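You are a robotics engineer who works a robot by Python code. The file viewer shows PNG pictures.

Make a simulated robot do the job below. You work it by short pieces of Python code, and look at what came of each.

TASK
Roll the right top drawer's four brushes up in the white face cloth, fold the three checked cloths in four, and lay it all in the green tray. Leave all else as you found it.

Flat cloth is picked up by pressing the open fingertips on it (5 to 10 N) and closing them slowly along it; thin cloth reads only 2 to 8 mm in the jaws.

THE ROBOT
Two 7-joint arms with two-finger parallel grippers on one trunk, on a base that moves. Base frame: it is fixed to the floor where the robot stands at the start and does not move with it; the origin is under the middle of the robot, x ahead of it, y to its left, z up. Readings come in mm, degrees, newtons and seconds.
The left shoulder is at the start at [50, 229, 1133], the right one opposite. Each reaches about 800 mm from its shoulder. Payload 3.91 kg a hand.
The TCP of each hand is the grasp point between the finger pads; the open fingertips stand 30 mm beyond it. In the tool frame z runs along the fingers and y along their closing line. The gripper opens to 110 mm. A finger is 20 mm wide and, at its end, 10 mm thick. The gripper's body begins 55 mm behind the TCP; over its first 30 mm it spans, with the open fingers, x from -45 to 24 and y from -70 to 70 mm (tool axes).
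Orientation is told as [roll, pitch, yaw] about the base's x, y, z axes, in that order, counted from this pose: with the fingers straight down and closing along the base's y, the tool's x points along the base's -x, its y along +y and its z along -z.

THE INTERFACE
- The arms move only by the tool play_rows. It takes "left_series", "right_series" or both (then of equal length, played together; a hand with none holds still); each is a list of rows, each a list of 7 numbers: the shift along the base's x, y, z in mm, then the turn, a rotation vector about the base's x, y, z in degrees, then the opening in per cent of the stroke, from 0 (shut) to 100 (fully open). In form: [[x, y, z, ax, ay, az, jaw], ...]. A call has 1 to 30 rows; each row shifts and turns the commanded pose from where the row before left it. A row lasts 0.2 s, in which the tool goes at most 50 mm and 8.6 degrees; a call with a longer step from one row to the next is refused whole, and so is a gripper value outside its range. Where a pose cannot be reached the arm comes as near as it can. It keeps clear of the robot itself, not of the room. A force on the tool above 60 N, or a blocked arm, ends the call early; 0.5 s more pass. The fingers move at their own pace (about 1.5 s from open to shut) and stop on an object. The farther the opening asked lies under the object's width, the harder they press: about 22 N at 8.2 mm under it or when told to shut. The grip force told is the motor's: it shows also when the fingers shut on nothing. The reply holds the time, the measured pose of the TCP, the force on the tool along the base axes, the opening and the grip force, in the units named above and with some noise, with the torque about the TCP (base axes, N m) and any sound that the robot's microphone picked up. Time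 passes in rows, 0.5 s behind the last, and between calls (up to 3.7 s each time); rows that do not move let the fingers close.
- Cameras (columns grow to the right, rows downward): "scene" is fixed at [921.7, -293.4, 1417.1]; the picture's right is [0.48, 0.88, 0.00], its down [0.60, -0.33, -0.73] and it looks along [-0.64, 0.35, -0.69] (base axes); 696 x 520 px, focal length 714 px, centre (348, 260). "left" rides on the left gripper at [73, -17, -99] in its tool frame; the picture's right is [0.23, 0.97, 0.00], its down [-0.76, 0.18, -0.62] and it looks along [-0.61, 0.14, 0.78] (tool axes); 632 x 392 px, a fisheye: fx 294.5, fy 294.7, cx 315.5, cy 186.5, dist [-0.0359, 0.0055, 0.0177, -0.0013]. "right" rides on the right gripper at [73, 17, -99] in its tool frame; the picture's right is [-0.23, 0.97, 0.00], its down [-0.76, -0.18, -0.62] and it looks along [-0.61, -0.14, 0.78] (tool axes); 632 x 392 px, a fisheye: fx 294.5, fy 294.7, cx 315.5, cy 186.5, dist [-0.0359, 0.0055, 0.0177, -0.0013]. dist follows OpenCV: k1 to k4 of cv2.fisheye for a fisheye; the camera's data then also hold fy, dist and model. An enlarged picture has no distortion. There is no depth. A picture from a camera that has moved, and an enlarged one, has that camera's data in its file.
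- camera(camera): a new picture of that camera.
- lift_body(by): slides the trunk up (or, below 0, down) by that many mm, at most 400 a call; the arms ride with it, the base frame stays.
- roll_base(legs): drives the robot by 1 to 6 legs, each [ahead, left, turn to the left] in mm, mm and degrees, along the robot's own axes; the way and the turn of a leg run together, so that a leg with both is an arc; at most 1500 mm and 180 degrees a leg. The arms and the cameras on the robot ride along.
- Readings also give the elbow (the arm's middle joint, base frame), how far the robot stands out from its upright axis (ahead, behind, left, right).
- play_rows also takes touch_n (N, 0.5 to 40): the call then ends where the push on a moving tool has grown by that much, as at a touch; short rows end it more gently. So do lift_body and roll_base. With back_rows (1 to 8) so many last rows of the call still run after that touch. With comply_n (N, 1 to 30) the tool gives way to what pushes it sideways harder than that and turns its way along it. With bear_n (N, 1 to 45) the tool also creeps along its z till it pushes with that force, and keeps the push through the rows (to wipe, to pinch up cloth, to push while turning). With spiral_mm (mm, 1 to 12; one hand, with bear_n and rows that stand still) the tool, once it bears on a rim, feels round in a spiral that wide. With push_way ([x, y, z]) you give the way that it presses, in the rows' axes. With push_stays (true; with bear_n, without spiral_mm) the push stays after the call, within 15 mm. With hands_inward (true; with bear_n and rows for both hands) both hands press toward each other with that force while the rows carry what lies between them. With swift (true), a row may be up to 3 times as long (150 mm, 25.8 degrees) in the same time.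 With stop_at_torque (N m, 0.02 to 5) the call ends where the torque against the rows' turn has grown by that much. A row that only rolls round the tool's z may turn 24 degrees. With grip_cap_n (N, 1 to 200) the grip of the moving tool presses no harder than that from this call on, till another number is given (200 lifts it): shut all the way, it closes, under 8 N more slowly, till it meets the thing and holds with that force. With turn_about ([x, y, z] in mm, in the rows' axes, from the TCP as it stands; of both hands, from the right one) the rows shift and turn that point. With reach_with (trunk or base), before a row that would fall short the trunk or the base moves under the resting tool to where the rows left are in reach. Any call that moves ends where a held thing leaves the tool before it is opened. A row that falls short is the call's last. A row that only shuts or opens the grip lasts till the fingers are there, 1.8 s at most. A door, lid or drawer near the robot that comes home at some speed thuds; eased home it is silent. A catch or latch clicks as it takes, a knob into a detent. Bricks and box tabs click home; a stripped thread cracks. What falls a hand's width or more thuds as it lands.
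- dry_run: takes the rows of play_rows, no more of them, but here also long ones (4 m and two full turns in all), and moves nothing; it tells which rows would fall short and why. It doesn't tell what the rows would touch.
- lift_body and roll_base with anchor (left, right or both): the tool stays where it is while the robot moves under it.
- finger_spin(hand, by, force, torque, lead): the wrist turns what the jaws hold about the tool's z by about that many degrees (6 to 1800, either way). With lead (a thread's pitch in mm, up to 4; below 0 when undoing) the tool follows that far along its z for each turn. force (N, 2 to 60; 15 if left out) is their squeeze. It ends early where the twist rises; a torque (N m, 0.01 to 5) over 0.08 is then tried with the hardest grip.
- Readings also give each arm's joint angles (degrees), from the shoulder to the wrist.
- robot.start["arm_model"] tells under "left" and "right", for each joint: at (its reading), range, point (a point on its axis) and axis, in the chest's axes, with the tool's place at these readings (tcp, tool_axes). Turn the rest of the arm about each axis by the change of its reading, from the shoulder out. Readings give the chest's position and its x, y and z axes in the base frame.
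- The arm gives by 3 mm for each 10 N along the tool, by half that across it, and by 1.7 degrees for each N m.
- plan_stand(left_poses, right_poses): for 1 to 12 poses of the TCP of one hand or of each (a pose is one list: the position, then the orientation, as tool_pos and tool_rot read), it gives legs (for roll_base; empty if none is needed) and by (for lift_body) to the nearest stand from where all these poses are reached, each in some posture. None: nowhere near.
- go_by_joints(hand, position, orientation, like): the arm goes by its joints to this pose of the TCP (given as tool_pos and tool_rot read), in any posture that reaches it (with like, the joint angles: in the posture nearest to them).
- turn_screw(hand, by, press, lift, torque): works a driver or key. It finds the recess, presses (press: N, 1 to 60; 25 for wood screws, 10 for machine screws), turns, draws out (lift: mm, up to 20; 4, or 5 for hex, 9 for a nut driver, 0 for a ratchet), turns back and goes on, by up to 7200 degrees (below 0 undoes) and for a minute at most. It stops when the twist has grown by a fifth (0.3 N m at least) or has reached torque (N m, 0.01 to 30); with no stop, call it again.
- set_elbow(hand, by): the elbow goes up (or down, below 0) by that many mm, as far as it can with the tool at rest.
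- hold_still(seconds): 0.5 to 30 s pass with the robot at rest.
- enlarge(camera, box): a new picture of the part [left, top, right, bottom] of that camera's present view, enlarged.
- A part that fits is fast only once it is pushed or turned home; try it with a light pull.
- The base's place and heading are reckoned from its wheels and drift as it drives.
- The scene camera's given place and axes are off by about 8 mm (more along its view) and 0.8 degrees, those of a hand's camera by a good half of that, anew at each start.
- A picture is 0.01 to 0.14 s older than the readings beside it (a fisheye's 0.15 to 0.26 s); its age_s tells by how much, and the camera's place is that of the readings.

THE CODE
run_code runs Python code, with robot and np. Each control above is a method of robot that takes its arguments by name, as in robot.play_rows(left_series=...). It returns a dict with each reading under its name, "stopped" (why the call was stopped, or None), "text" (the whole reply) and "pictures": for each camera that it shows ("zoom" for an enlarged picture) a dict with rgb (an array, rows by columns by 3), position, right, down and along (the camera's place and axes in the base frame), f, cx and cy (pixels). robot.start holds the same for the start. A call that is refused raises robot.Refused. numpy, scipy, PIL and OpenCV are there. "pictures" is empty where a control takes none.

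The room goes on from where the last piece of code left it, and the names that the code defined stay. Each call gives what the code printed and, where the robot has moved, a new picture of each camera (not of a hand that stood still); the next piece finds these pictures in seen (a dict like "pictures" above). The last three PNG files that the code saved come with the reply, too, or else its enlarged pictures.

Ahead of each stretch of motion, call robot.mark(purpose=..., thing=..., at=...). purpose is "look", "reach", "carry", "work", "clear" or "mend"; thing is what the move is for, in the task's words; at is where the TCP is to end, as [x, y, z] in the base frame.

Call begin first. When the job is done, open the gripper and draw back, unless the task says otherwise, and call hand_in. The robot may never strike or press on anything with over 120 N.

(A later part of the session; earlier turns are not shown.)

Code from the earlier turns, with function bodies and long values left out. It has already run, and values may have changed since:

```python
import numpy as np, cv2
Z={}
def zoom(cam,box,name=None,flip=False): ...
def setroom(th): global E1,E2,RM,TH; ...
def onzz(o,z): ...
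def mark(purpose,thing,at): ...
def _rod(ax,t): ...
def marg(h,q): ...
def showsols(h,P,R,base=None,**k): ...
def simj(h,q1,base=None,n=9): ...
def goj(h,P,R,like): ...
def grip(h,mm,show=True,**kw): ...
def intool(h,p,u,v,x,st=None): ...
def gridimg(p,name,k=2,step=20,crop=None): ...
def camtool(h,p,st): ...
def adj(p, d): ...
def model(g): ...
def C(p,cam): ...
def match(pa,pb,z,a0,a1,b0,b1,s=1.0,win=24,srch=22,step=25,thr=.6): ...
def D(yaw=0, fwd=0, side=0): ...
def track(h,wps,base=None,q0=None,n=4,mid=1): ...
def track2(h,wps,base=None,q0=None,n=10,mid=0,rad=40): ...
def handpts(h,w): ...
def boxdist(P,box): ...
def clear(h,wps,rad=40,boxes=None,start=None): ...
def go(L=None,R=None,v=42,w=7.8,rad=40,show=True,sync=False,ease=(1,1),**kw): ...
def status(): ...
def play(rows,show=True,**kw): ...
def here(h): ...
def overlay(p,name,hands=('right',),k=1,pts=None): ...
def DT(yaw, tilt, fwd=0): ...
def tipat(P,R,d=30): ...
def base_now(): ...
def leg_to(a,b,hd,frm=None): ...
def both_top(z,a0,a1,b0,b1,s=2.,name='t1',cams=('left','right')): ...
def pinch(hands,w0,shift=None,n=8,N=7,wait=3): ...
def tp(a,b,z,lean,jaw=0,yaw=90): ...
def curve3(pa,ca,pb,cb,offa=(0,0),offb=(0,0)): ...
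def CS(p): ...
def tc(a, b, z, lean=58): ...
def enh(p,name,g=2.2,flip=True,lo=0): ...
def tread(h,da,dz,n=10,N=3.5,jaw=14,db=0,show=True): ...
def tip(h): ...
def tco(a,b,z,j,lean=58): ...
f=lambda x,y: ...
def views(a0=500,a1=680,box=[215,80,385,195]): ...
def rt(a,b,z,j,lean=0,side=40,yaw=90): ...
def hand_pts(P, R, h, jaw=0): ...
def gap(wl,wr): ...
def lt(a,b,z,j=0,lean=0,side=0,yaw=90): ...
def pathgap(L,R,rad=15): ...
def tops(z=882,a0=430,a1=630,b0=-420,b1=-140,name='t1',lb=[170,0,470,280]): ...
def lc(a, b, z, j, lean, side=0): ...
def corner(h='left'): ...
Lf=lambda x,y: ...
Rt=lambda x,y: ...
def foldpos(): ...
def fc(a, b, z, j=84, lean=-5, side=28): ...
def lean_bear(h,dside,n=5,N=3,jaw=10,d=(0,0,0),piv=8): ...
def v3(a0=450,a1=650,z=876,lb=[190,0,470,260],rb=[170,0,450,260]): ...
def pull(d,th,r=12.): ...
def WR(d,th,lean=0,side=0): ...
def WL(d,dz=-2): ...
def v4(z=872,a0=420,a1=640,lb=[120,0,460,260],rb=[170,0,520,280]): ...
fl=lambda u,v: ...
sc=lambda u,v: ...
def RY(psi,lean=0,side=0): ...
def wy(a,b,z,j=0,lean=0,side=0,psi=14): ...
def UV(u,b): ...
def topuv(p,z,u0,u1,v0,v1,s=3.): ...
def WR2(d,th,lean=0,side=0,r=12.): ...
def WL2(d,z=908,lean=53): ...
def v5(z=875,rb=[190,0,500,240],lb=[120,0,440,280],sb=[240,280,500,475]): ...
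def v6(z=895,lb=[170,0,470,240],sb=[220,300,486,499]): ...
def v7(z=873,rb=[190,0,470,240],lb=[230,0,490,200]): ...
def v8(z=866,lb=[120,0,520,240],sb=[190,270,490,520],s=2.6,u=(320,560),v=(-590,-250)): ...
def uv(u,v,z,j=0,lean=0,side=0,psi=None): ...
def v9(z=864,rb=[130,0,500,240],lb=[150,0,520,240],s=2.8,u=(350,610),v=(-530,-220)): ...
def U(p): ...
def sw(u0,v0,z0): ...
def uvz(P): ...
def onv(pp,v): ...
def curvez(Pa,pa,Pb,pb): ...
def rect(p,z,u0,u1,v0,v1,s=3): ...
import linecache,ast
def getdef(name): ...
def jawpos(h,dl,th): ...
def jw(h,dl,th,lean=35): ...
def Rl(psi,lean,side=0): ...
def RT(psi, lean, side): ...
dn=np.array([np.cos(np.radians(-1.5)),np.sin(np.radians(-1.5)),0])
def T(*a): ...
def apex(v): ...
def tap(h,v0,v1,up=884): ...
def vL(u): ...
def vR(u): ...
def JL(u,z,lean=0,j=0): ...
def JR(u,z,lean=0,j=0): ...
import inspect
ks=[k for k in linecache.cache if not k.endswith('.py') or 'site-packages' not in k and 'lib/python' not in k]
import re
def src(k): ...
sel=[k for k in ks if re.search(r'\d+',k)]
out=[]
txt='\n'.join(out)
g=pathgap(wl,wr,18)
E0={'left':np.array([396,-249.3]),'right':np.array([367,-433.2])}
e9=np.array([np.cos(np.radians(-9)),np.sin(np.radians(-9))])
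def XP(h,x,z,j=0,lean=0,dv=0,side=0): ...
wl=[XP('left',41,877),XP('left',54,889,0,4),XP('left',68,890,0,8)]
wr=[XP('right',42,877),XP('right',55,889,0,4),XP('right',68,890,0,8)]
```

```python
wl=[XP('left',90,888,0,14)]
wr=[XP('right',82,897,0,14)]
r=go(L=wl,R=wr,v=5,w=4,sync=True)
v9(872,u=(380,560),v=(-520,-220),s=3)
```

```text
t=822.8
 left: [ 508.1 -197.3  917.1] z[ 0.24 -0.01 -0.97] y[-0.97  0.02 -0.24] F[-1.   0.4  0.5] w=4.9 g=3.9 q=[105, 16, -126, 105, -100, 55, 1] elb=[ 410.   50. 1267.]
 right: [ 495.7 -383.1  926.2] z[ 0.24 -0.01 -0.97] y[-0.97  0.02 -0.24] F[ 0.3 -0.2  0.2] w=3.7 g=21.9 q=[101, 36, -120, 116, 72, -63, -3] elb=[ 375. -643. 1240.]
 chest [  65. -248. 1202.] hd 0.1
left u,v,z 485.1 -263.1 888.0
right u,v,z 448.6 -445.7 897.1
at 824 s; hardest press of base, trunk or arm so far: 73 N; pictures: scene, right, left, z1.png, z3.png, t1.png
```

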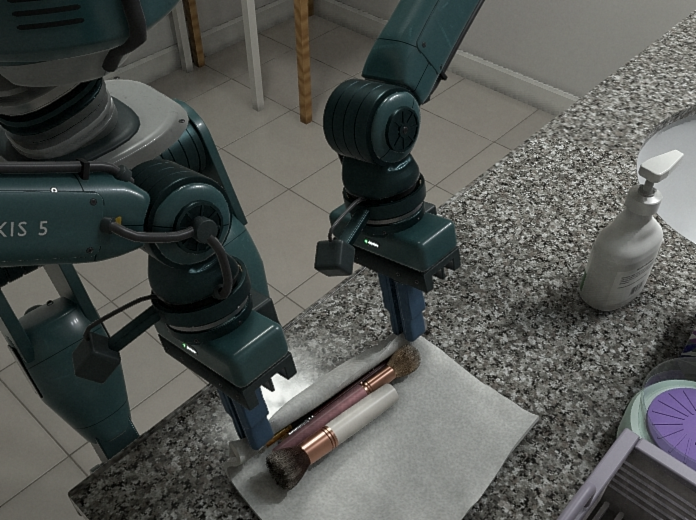

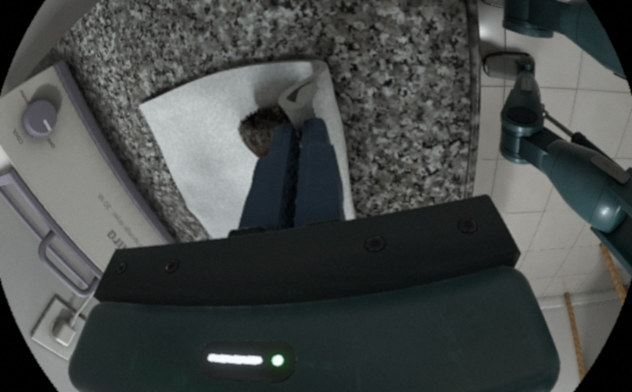

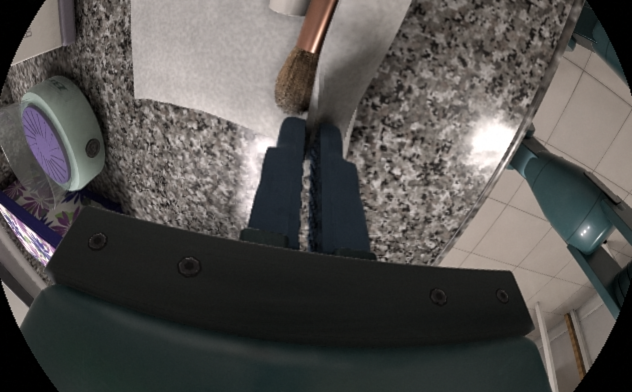

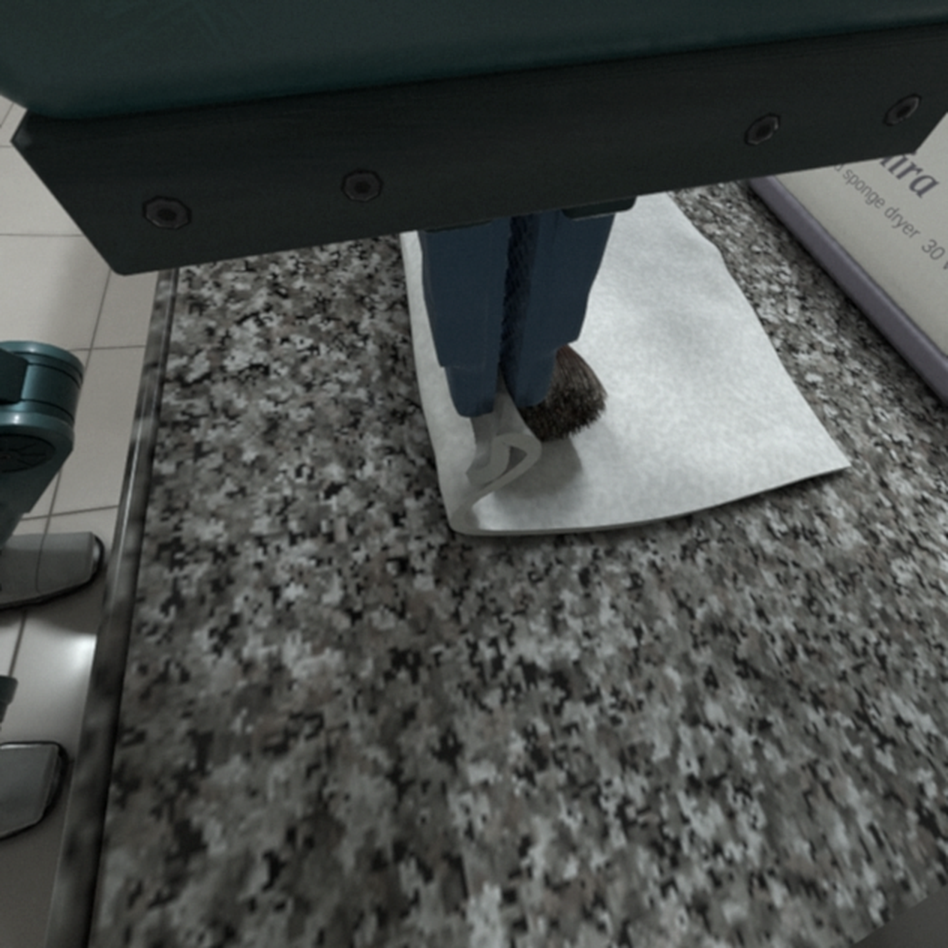

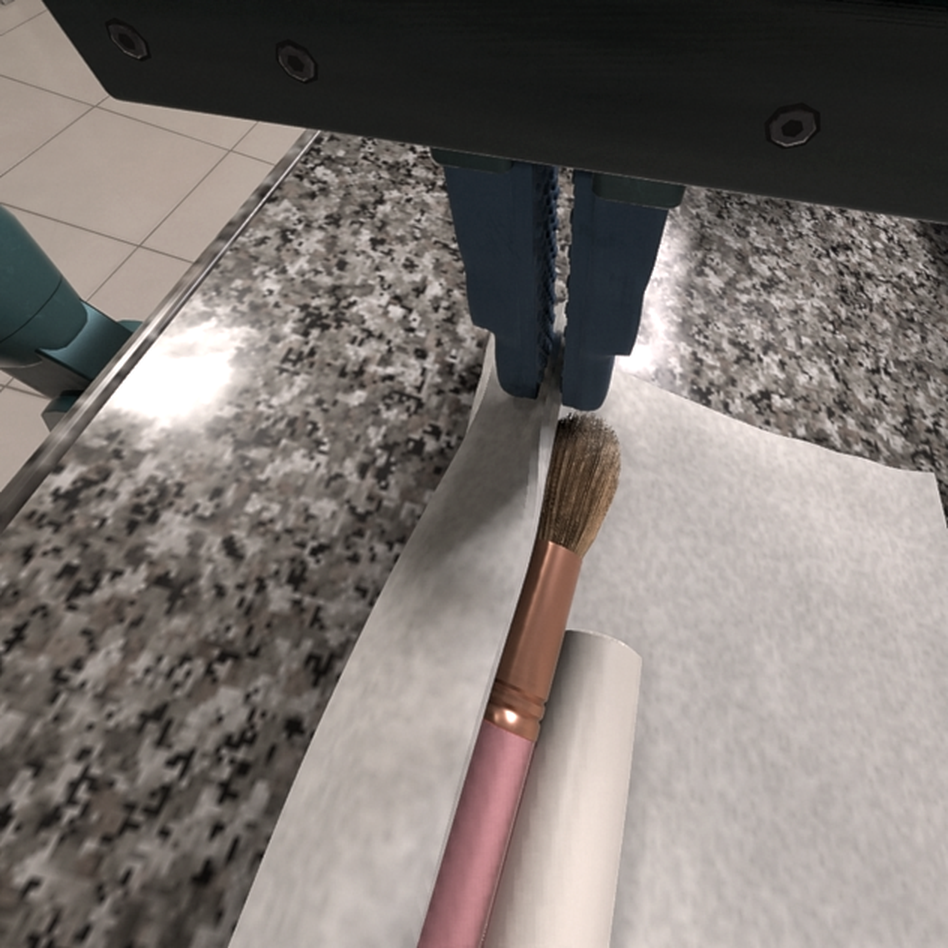

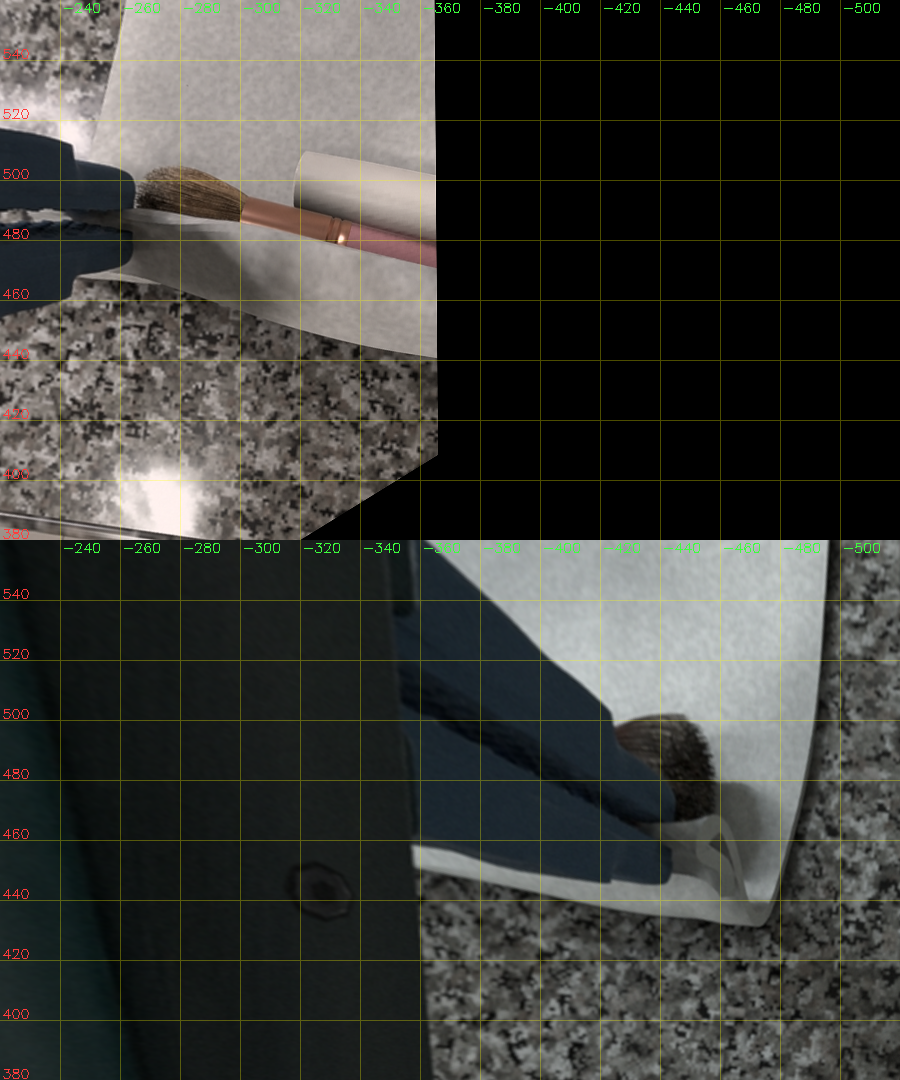

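```python
n=4
rows={'left_series':[[*map(float,RM@(dn*1.6+np.array([0,0,0.6]))),0,0,0,(4+(i+1)*12/n)/1.1] for i in range(n)],'right_series':[[*map(float,RM@(dn*1.6+np.array([0,0,1.4]))),0,0,0,(4+(i+1)*12/n)/1.1] for i in range(n)]}
r=play(rows,show=False)
wl=[XP('left',116,893,16,14)]
wr=[XP('right',110,905,16,14)]
r=go(L=wl,R=wr,v=6,w=4,sync=True)
v9(880,u=(380,560),v=(-520,-220),s=3)
```

```text
t=826.6
 left: [ 533.6 -197.9  921.8] z[ 0.24 -0.01 -0.97] y[-0.97  0.03 -0.24] F[-1.1  0.3  0.3] w=16.0 g=0.0 q=[104, 15, -126, 100, -96, 55, -5] elb=[ 412.   46. 1266.]
 right: [ 523.5 -384.2  933.6] z[ 0.24 -0.01 -0.97] y[-0.97  0.02 -0.24] F[ 0.2 -0.4  0.4] w=15.8 g=0.2 q=[100, 35, -119, 110, 76, -63, -9] elb=[ 378. -639. 1242.]
 chest [  65. -248. 1203.] hd 0.1
left u,v,z 510.3 -267.0 892.7
right u,v,z 476.0 -450.4 904.5
at 827 s; hardest press of base, trunk or arm so far: 73 N; pictures: scene, right, left, z1.png, z3.png, t1.png
```

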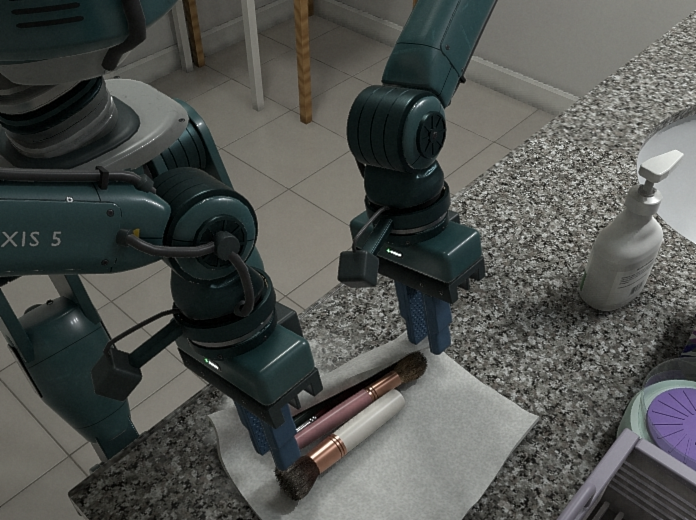

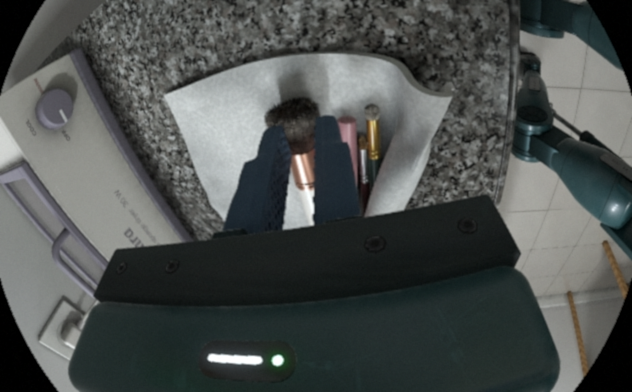

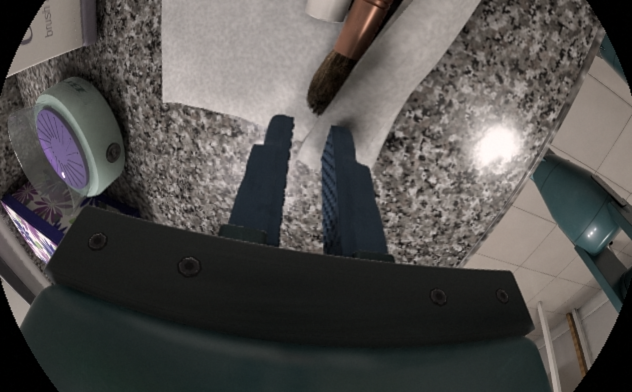

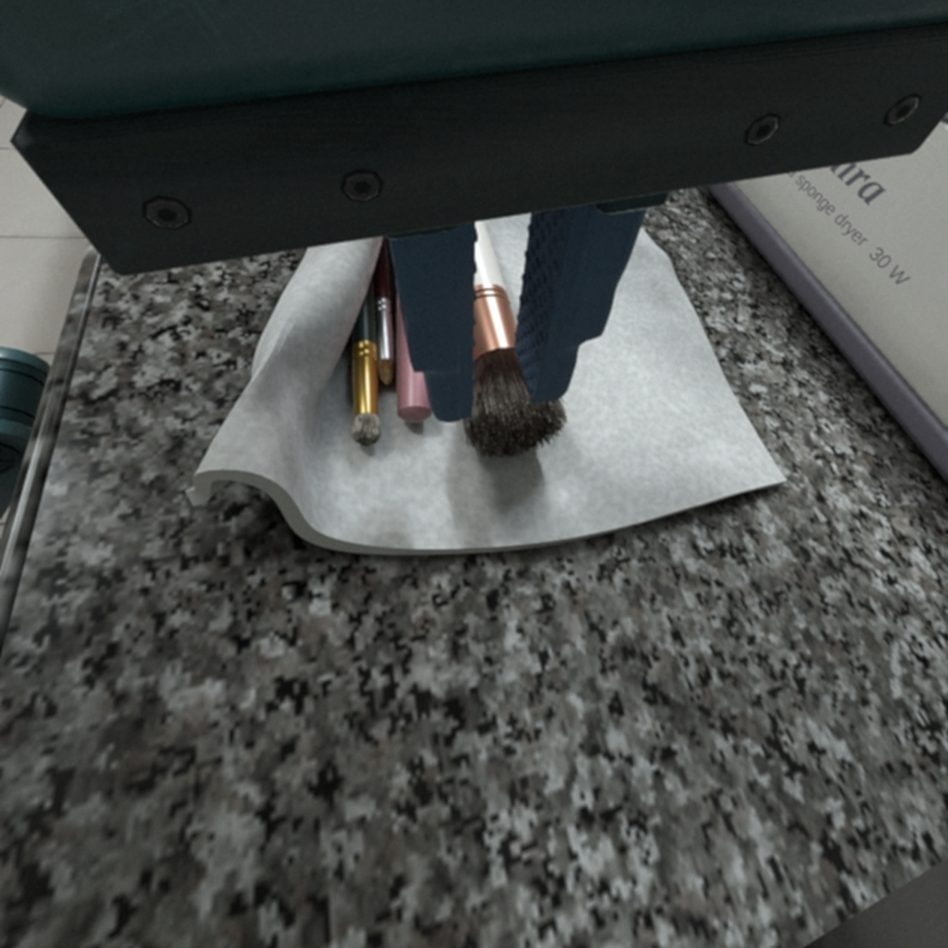

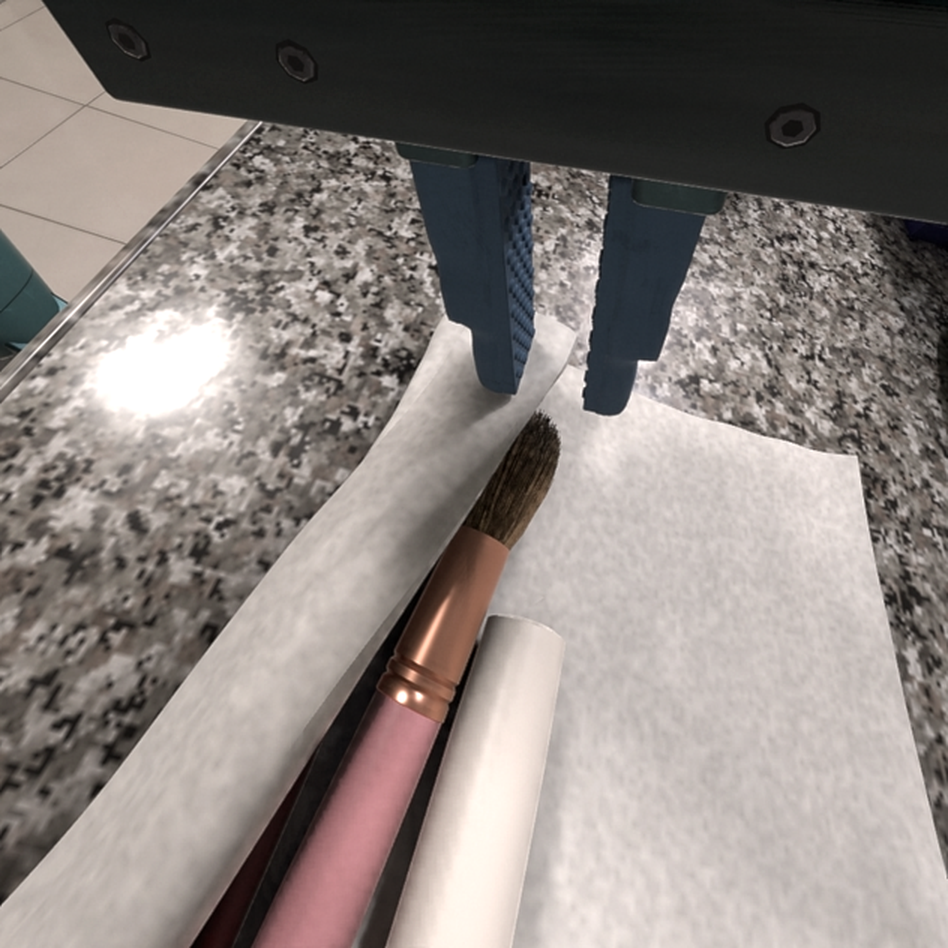

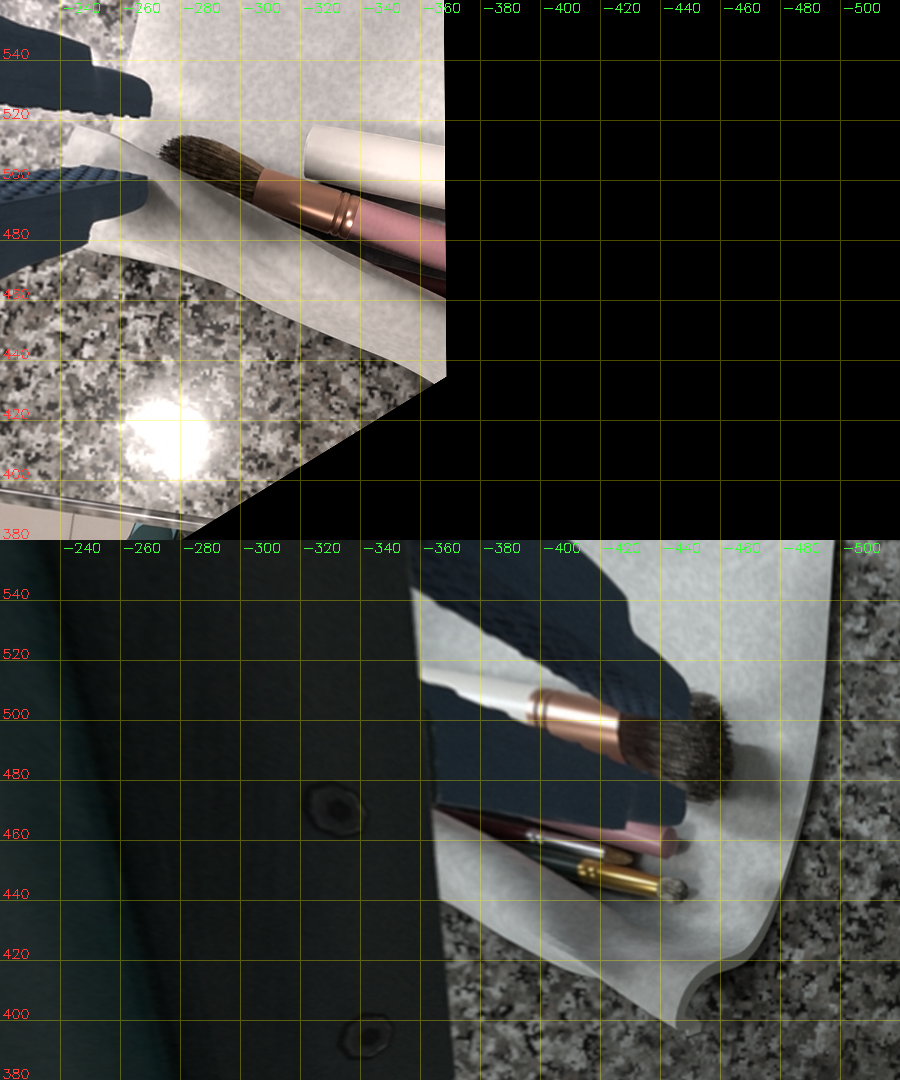

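```python
p=zoom('scene',[190,330,450,520],'z2')
p=zoom('right',[330,30,500,200],'z1'); enh(p,'z1',1.2,True)
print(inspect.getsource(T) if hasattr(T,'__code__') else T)
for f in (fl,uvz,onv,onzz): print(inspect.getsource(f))
```

```text
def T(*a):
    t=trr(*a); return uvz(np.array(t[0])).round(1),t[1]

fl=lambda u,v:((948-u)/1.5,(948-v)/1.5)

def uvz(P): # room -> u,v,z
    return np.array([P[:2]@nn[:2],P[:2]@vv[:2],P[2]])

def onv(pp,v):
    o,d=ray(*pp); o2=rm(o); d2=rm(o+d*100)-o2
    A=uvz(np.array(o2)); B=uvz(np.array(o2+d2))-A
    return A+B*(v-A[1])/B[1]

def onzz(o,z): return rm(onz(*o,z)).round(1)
at 827 s; hardest press of base, trunk or arm so far: 73 N; pictures: z2.png, z1.png
```

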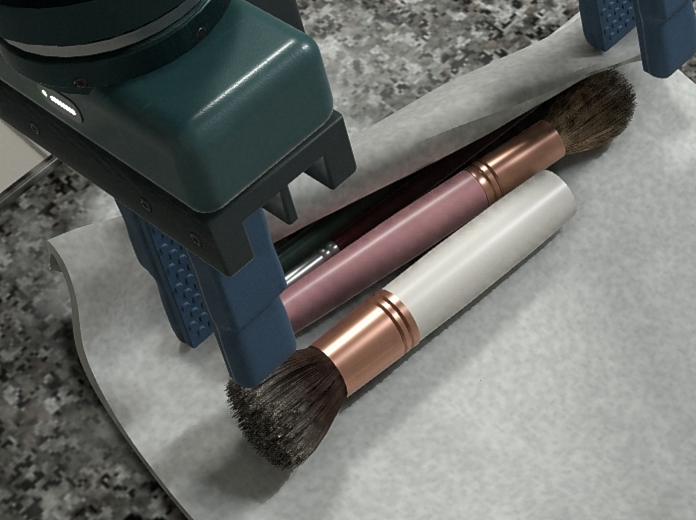

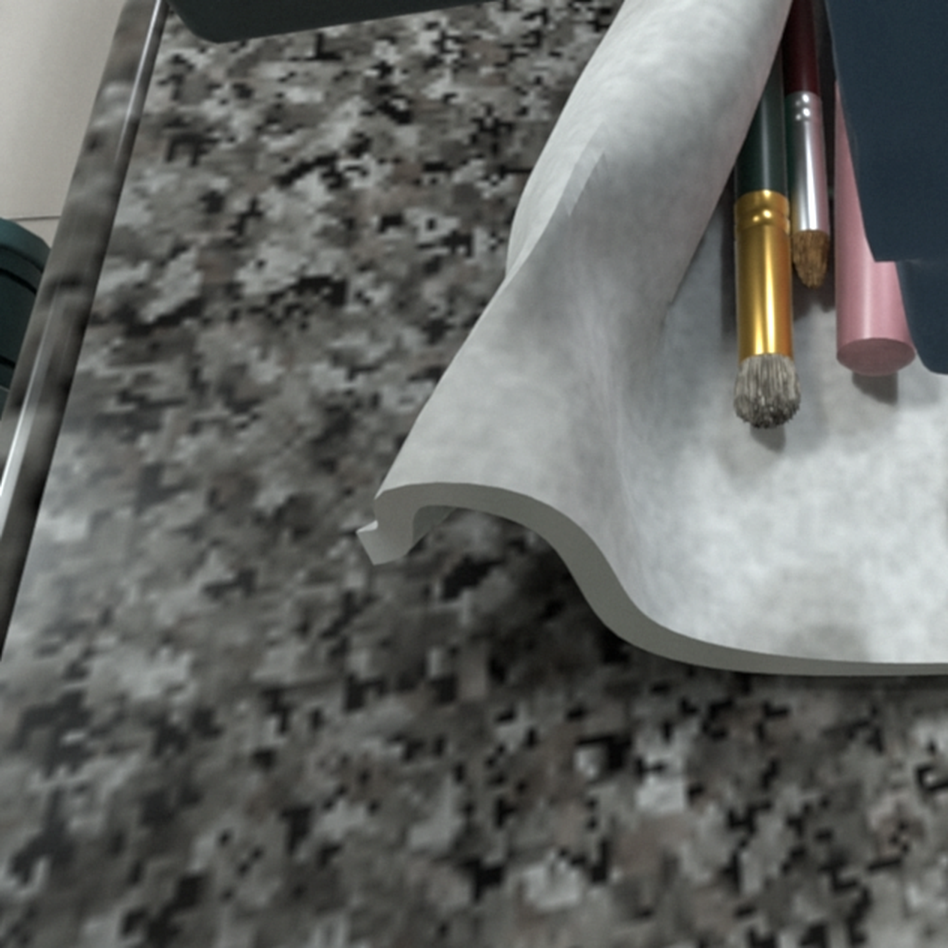

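```python
pr=C(Z['z1'],'right'); ps=C(Z['z2'],'scene') if True else None
print(T((pr,*fl(378,492)),(ps,50,242)))
print(T((pr,*fl(360,533)),(ps,51,270)))
for px in [(378,492),(360,533),(385,562),(450,484),(520,497),(570,530),(620,600),(660,630),(750,652)]:
    print(px,onv((pr,*fl(*px)),-459).round(1),uvz(onzz((pr,*fl(*px)),863)).round(1))
for px in [(505,285),(515,215),(560,110),(620,5),(600,152),(765,425),(875,360)]:
    print(px,[uvz(onzz((pr,*fl(*px)),z)).round(0) for z in(865,875,885)])
```

```text
(array([ 397.5, -448.8,  882.3]), [2.6, 2.6])
(array([ 393.1, -446.2,  861.4]), [4.4, 4.4])
(378, 492) [ 400.  -459.   911.1] [ 395.3 -437.2  863. ]
(360, 533) [ 397.5 -459.   903. ] [ 393.  -442.1  863. ]
(385, 562) [ 398.6 -459.   894.4] [ 395.5 -446.6  863. ]
(450, 484) [ 405.9 -459.   909. ] [ 403.7 -438.5  863. ]
(520, 497) [ 411.7 -459.   901.9] [ 411.7 -442.7  863. ]
(570, 530) [ 416.2 -459.   889.6] [ 417.2 -448.9  863. ]
(620, 600) [ 421.7 -459.   861.3] [ 421.6 -459.6  863. ]
(660, 630) [ 427.3 -459.   843.4] [ 425.6 -464.6  863. ]
(750, 652) [ 442.5 -459.   816.6] [ 435.7 -470.6  863. ]
(505, 285) [array([ 414., -411.,  865.]), array([ 414., -417.,  875.]), array([ 414., -424.,  885.])]
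(515, 215) [array([ 417., -399.,  865.]), array([ 416., -406.,  875.]), array([ 416., -413.,  885.])]
(560, 110) [array([ 426., -380.,  865.]), array([ 425., -388.,  875.]), array([ 424., -396.,  885.])]
(620, 5) [array([ 440., -358.,  865.]), array([ 438., -367.,  875.]), array([ 436., -377.,  885.])]
(600, 152) [array([ 431., -390.,  865.]), array([ 430., -397.,  875.]), array([ 428., -405.,  885.])]
(765, 425) [array([ 445., -442.,  865.]), array([ 443., -446.,  875.]), array([ 441., -451.,  885.])]
(875, 360) [array([ 463., -436.,  865.]), array([ 460., -441.,  875.]), array([ 457., -446.,  885.])]
at 827 s; hardest press of base, trunk or arm so far: 73 N; pictures: none, as the robot has not moved
```

```python
for sd in(-15,15):
    w=uv(525,-328,868,0,0,sd,-1.5); print(sd,w[0].round(0),(RM.T@w[1])[:,2].round(2))
```

```text
-15 [ 564. -249.  897.] [-0.01 -0.26 -0.97]
15 [ 563. -264.  897.] [ 0.01  0.26 -0.97]
at 827 s; hardest press of base, trunk or arm so far: 73 N; pictures: none, as the robot has not moved
```

```python
wl=[uv(516,-270,908,10,10,-3,-1.5),uv(537,-318,905,0,5,-12,-1.5),uv(537,-327,869,0,0,-14,-1.5)]
wr=[uv(490,-452,912,10,10,3,-1.5),uv(526,-452,908,0,5,8,-1.5),uv(527,-450,872,0,0,8,-1.5)]
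g=pathgap(wl,wr,12); print(np.round(g)); assert min(g)>20
mark('mend','brushes: ease them back on the face cloth',uv(500,-446,872,0,0,8,-1.5)[0])
r=go(L=wl,R=wr,v=16,w=6,rad=12,sync=True)
v9(872,u=(380,560),v=(-520,-220),s=3)
```

```text
[44. 45. 46. 48. 49. 50. 50. 50. 49. 46. 43. 40. 38. 36. 35. 33. 32. 32. 31. 30. 29.]
t=828.8
 left: [ 575.8 -247.5  898.4] z[-0.01 -0.24 -0.97] y[-1.    0.02  0.  ] F[-0.7  0.2  0.2] w=0.0 g=17.3 q=[90, 12, -114, 74, -75, 56, -35] elb=[ 421.   29. 1196.]
 right: [ 580.9 -380.9  900.8] z[ 0.01  0.14 -0.99] y[-1.    0.03 -0.01] F[ 0.1 -0.1  0.5] w=0.0 g=17.5 q=[91, 30, -113, 83, 98, -61, -38] elb=[ 394. -616. 1201.]
 chest [  65. -248. 1204.] hd 0.1
left u,v,z 537.4 -327.7 869.3
right u,v,z 527.1 -449.5 871.1
at 829 s; hardest press of base, trunk or arm so far: 73 N; pictures: scene, right, left, z1.png, z3.png, t1.png
```

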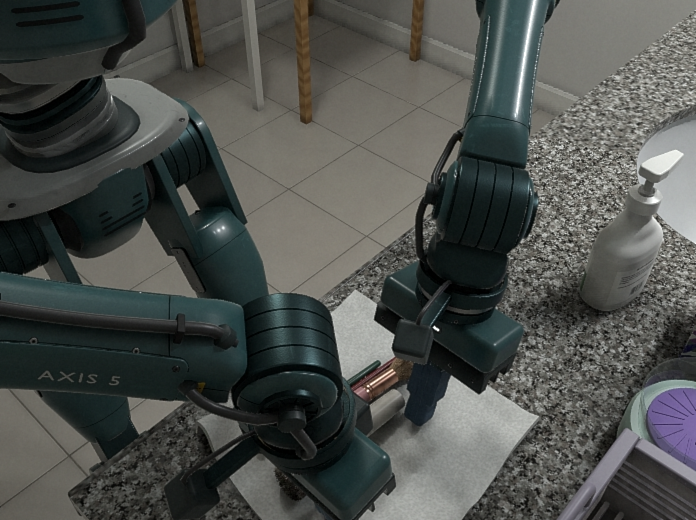

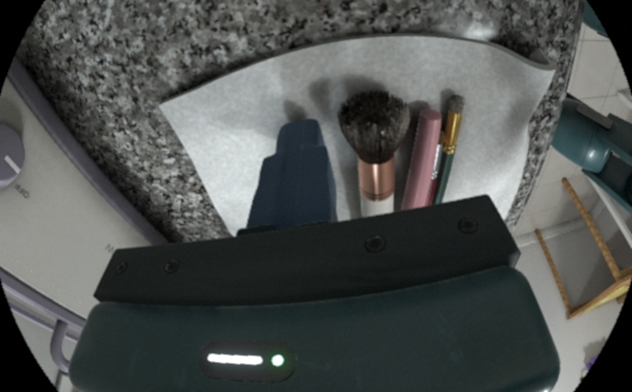

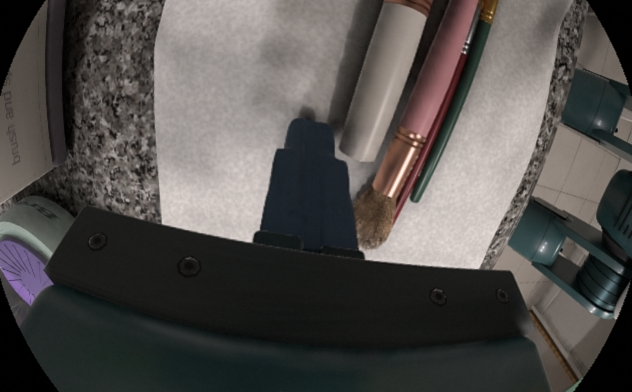

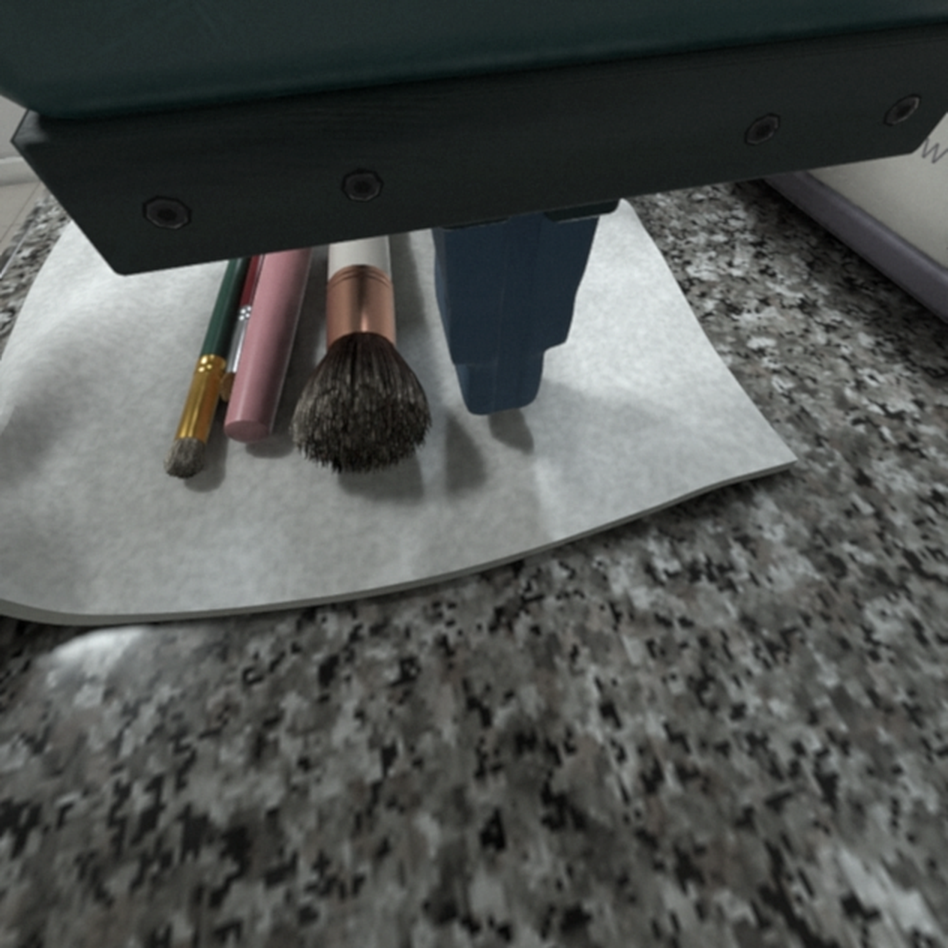

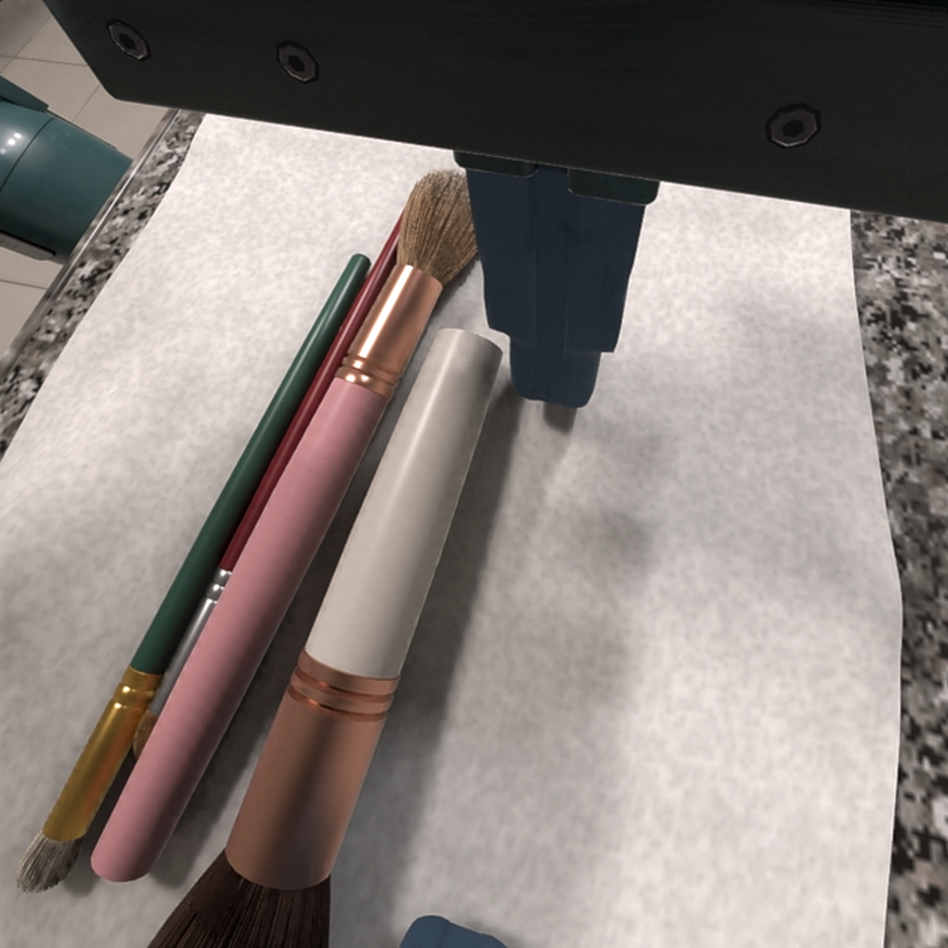

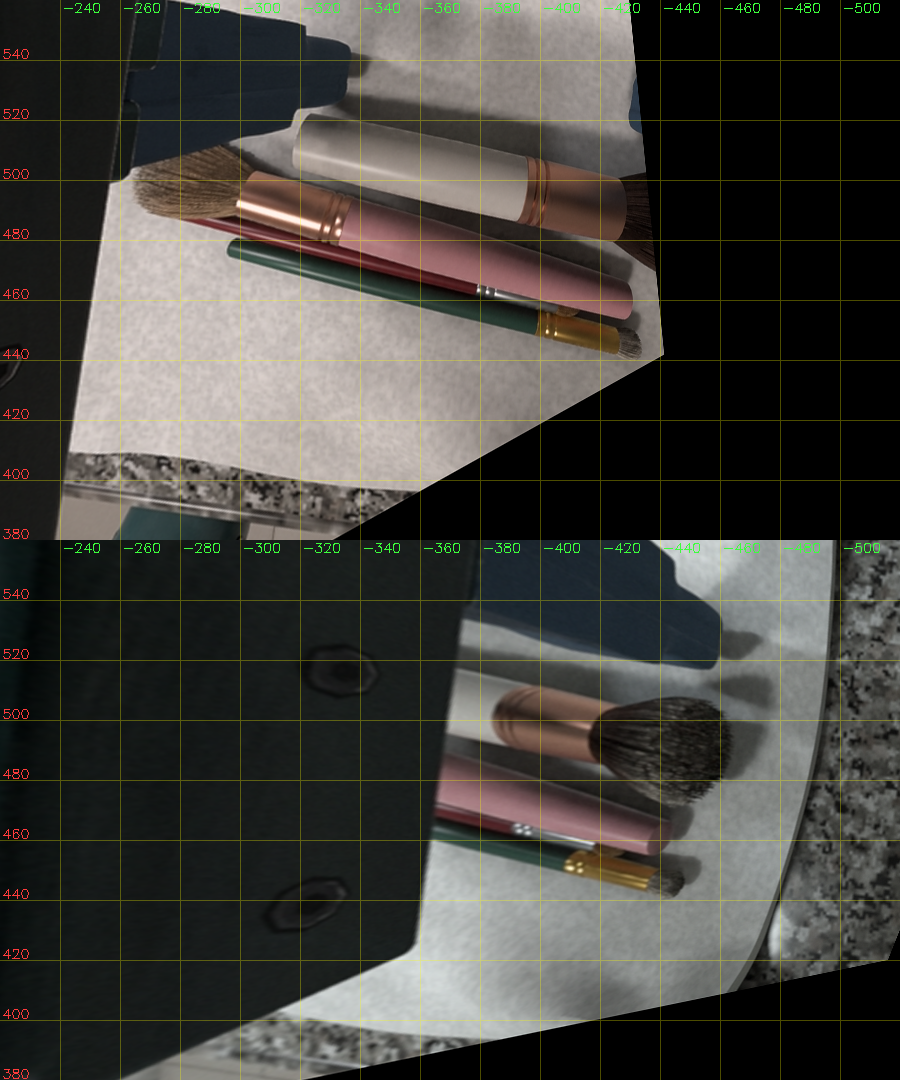

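```python
r=go(L=[uv(514,-326,869,0,0,-14,-1.5)],R=[uv(499,-447,872,0,0,8,-1.5)],v=3,sync=True)
v9(872,u=(380,560),v=(-520,-220),s=3)
```

```text
t=831.5
 left: [ 552.5 -249.2  898.8] z[-0.01 -0.24 -0.97] y[-1.    0.03 -0.  ] F[-0.8  0.3  0.2] w=0.0 g=17.0 q=[91, 14, -115, 81, -77, 54, -30] elb=[ 420.   38. 1202.]
 right: [ 552.4 -382.3  902.1] z[ 0.01  0.14 -0.99] y[-1.    0.02 -0.  ] F[ 0.2 -0.2  0.4] w=0.0 g=16.6 q=[92, 33, -113, 91, 96, -61, -33] elb=[ 385. -631. 1204.]
 chest [  65. -248. 1204.] hd 0.1
left u,v,z 514.1 -326.4 869.7
right u,v,z 498.4 -447.1 872.4
at 832 s; hardest press of base, trunk or arm so far: 73 N; pictures: scene, right, left, z1.png, z3.png, t1.png
```

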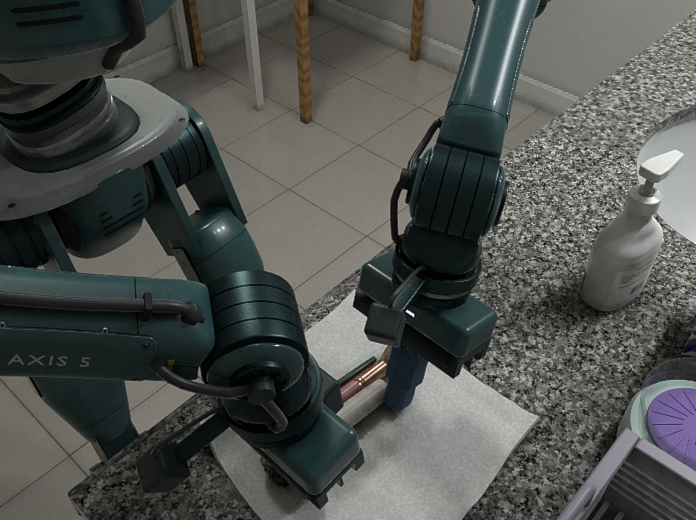

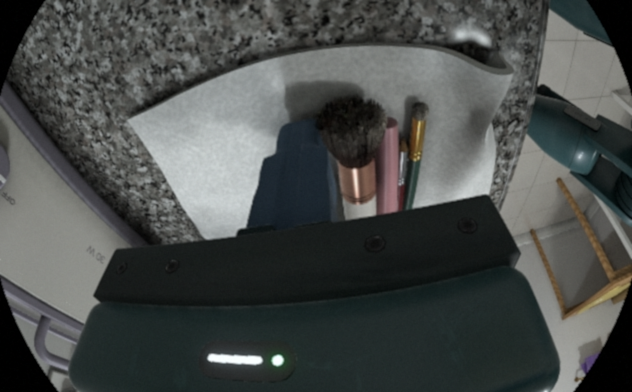

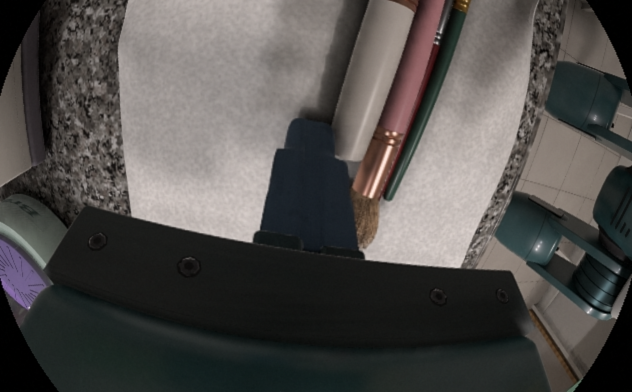

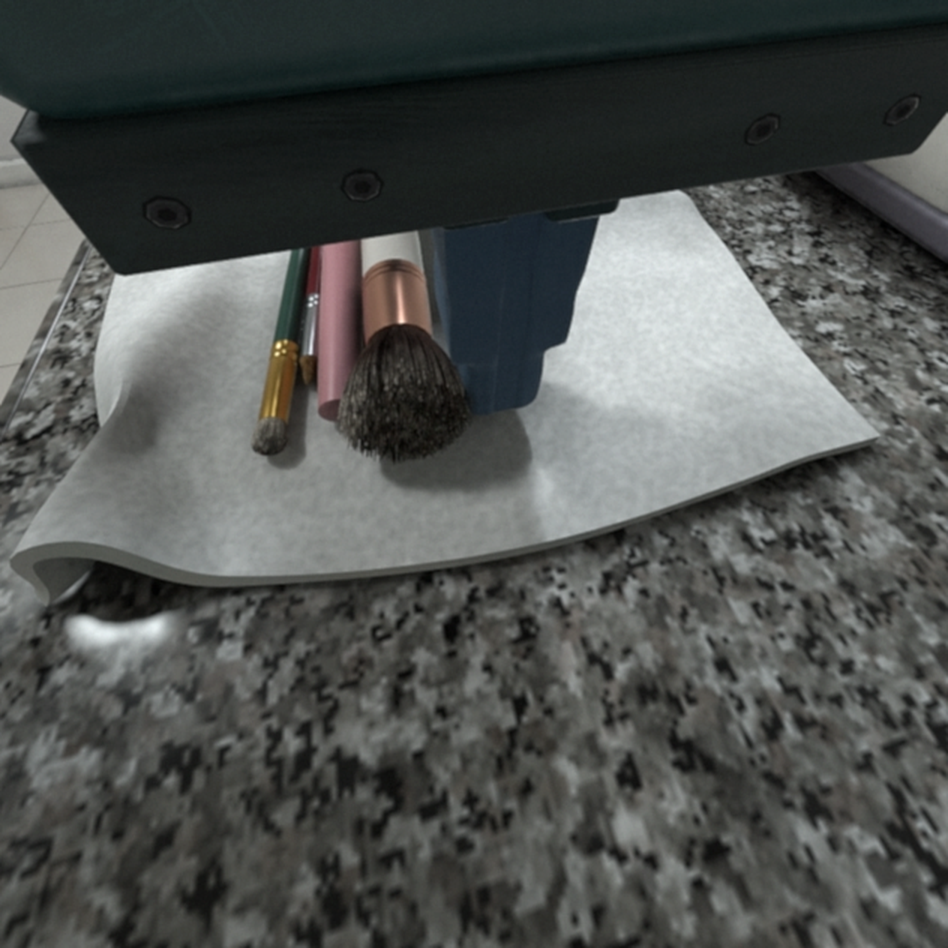

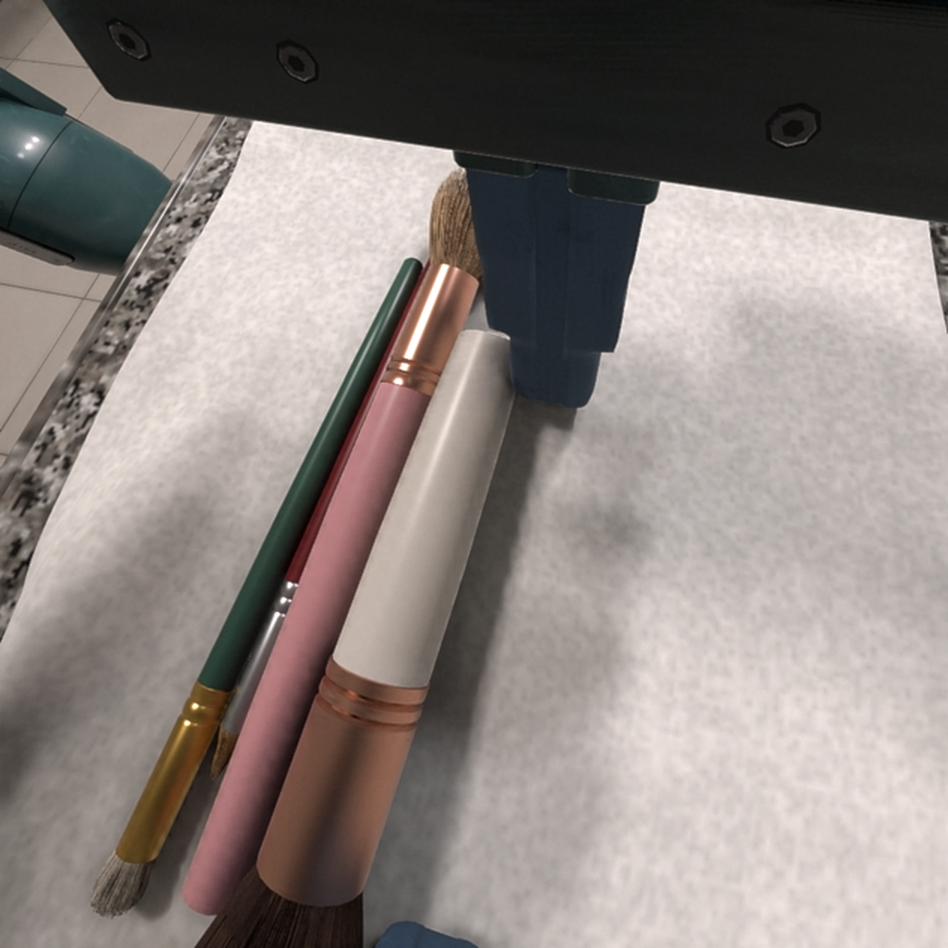

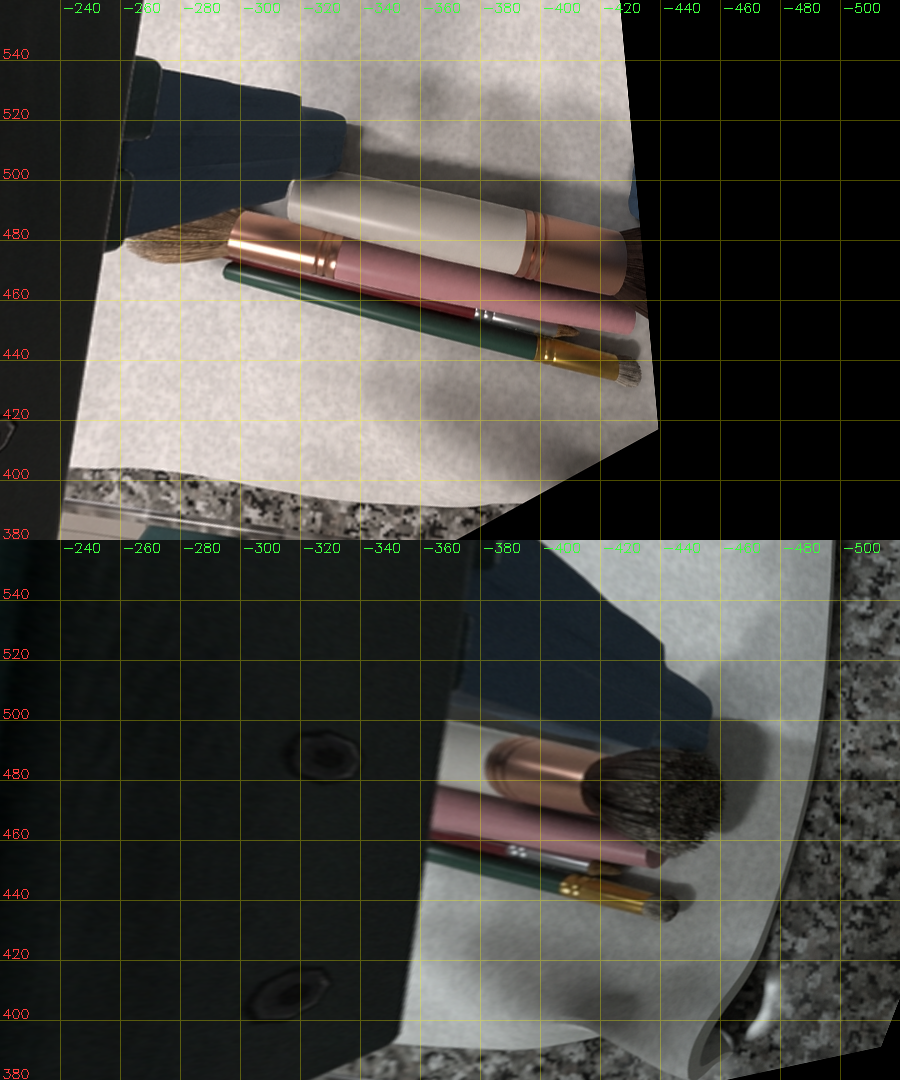

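```python
mark('work','face cloth: slide its near edge over the counter edge',here('right')[0]+np.array([-37,0,-6]))
print(here('right')[0])
prof_=np.array([1,2,3,3.5,3.5,3.5,3.5,3.5,3.5,3.5,3.5,3,2.5,2,1.5,1]); prof_/=prof_.sum()
rows={}
for h,d_ in(('left',42),('right',37)):
    rows[h+'_series']=[[0,0,0,0,0,0,0]]*4+[[*map(float,RM@np.array([-d_*f,0,0])),0,0,0,0] for f in prof_]
r=play(rows,bear_n=3,push_way=[0,0,-1])
v9(863,u=(310,520),v=(-520,-200),s=3)
```

```text
552.3905856668433
t=836.0
 left: [ 509.8 -249.   893.1] z[-0.01 -0.24 -0.97] y[-1.    0.03 -0.  ] F[ 0.2 -0.3  2.9] w=0.0 g=17.2 q=[93, 16, -117, 91, -82, 50, -21] elb=[ 418.   50. 1210.]
 right: [ 515.4 -382.5  892.4] z[ 0.01  0.14 -0.99] y[-1.    0.02 -0.  ] F[0.7 0.8 3.2] w=0.0 g=17.5 q=[91, 37, -115, 100, 91, -59, -26] elb=[ 375. -646. 1202.]
 chest [  65. -248. 1204.] hd 0.1
left u,v,z 471.8 -320.6 864.0
right u,v,z 461.7 -442.3 862.7
at 836 s; hardest press of base, trunk or arm so far: 73 N; pictures: scene, right, left, z1.png, z3.png, t1.png
```

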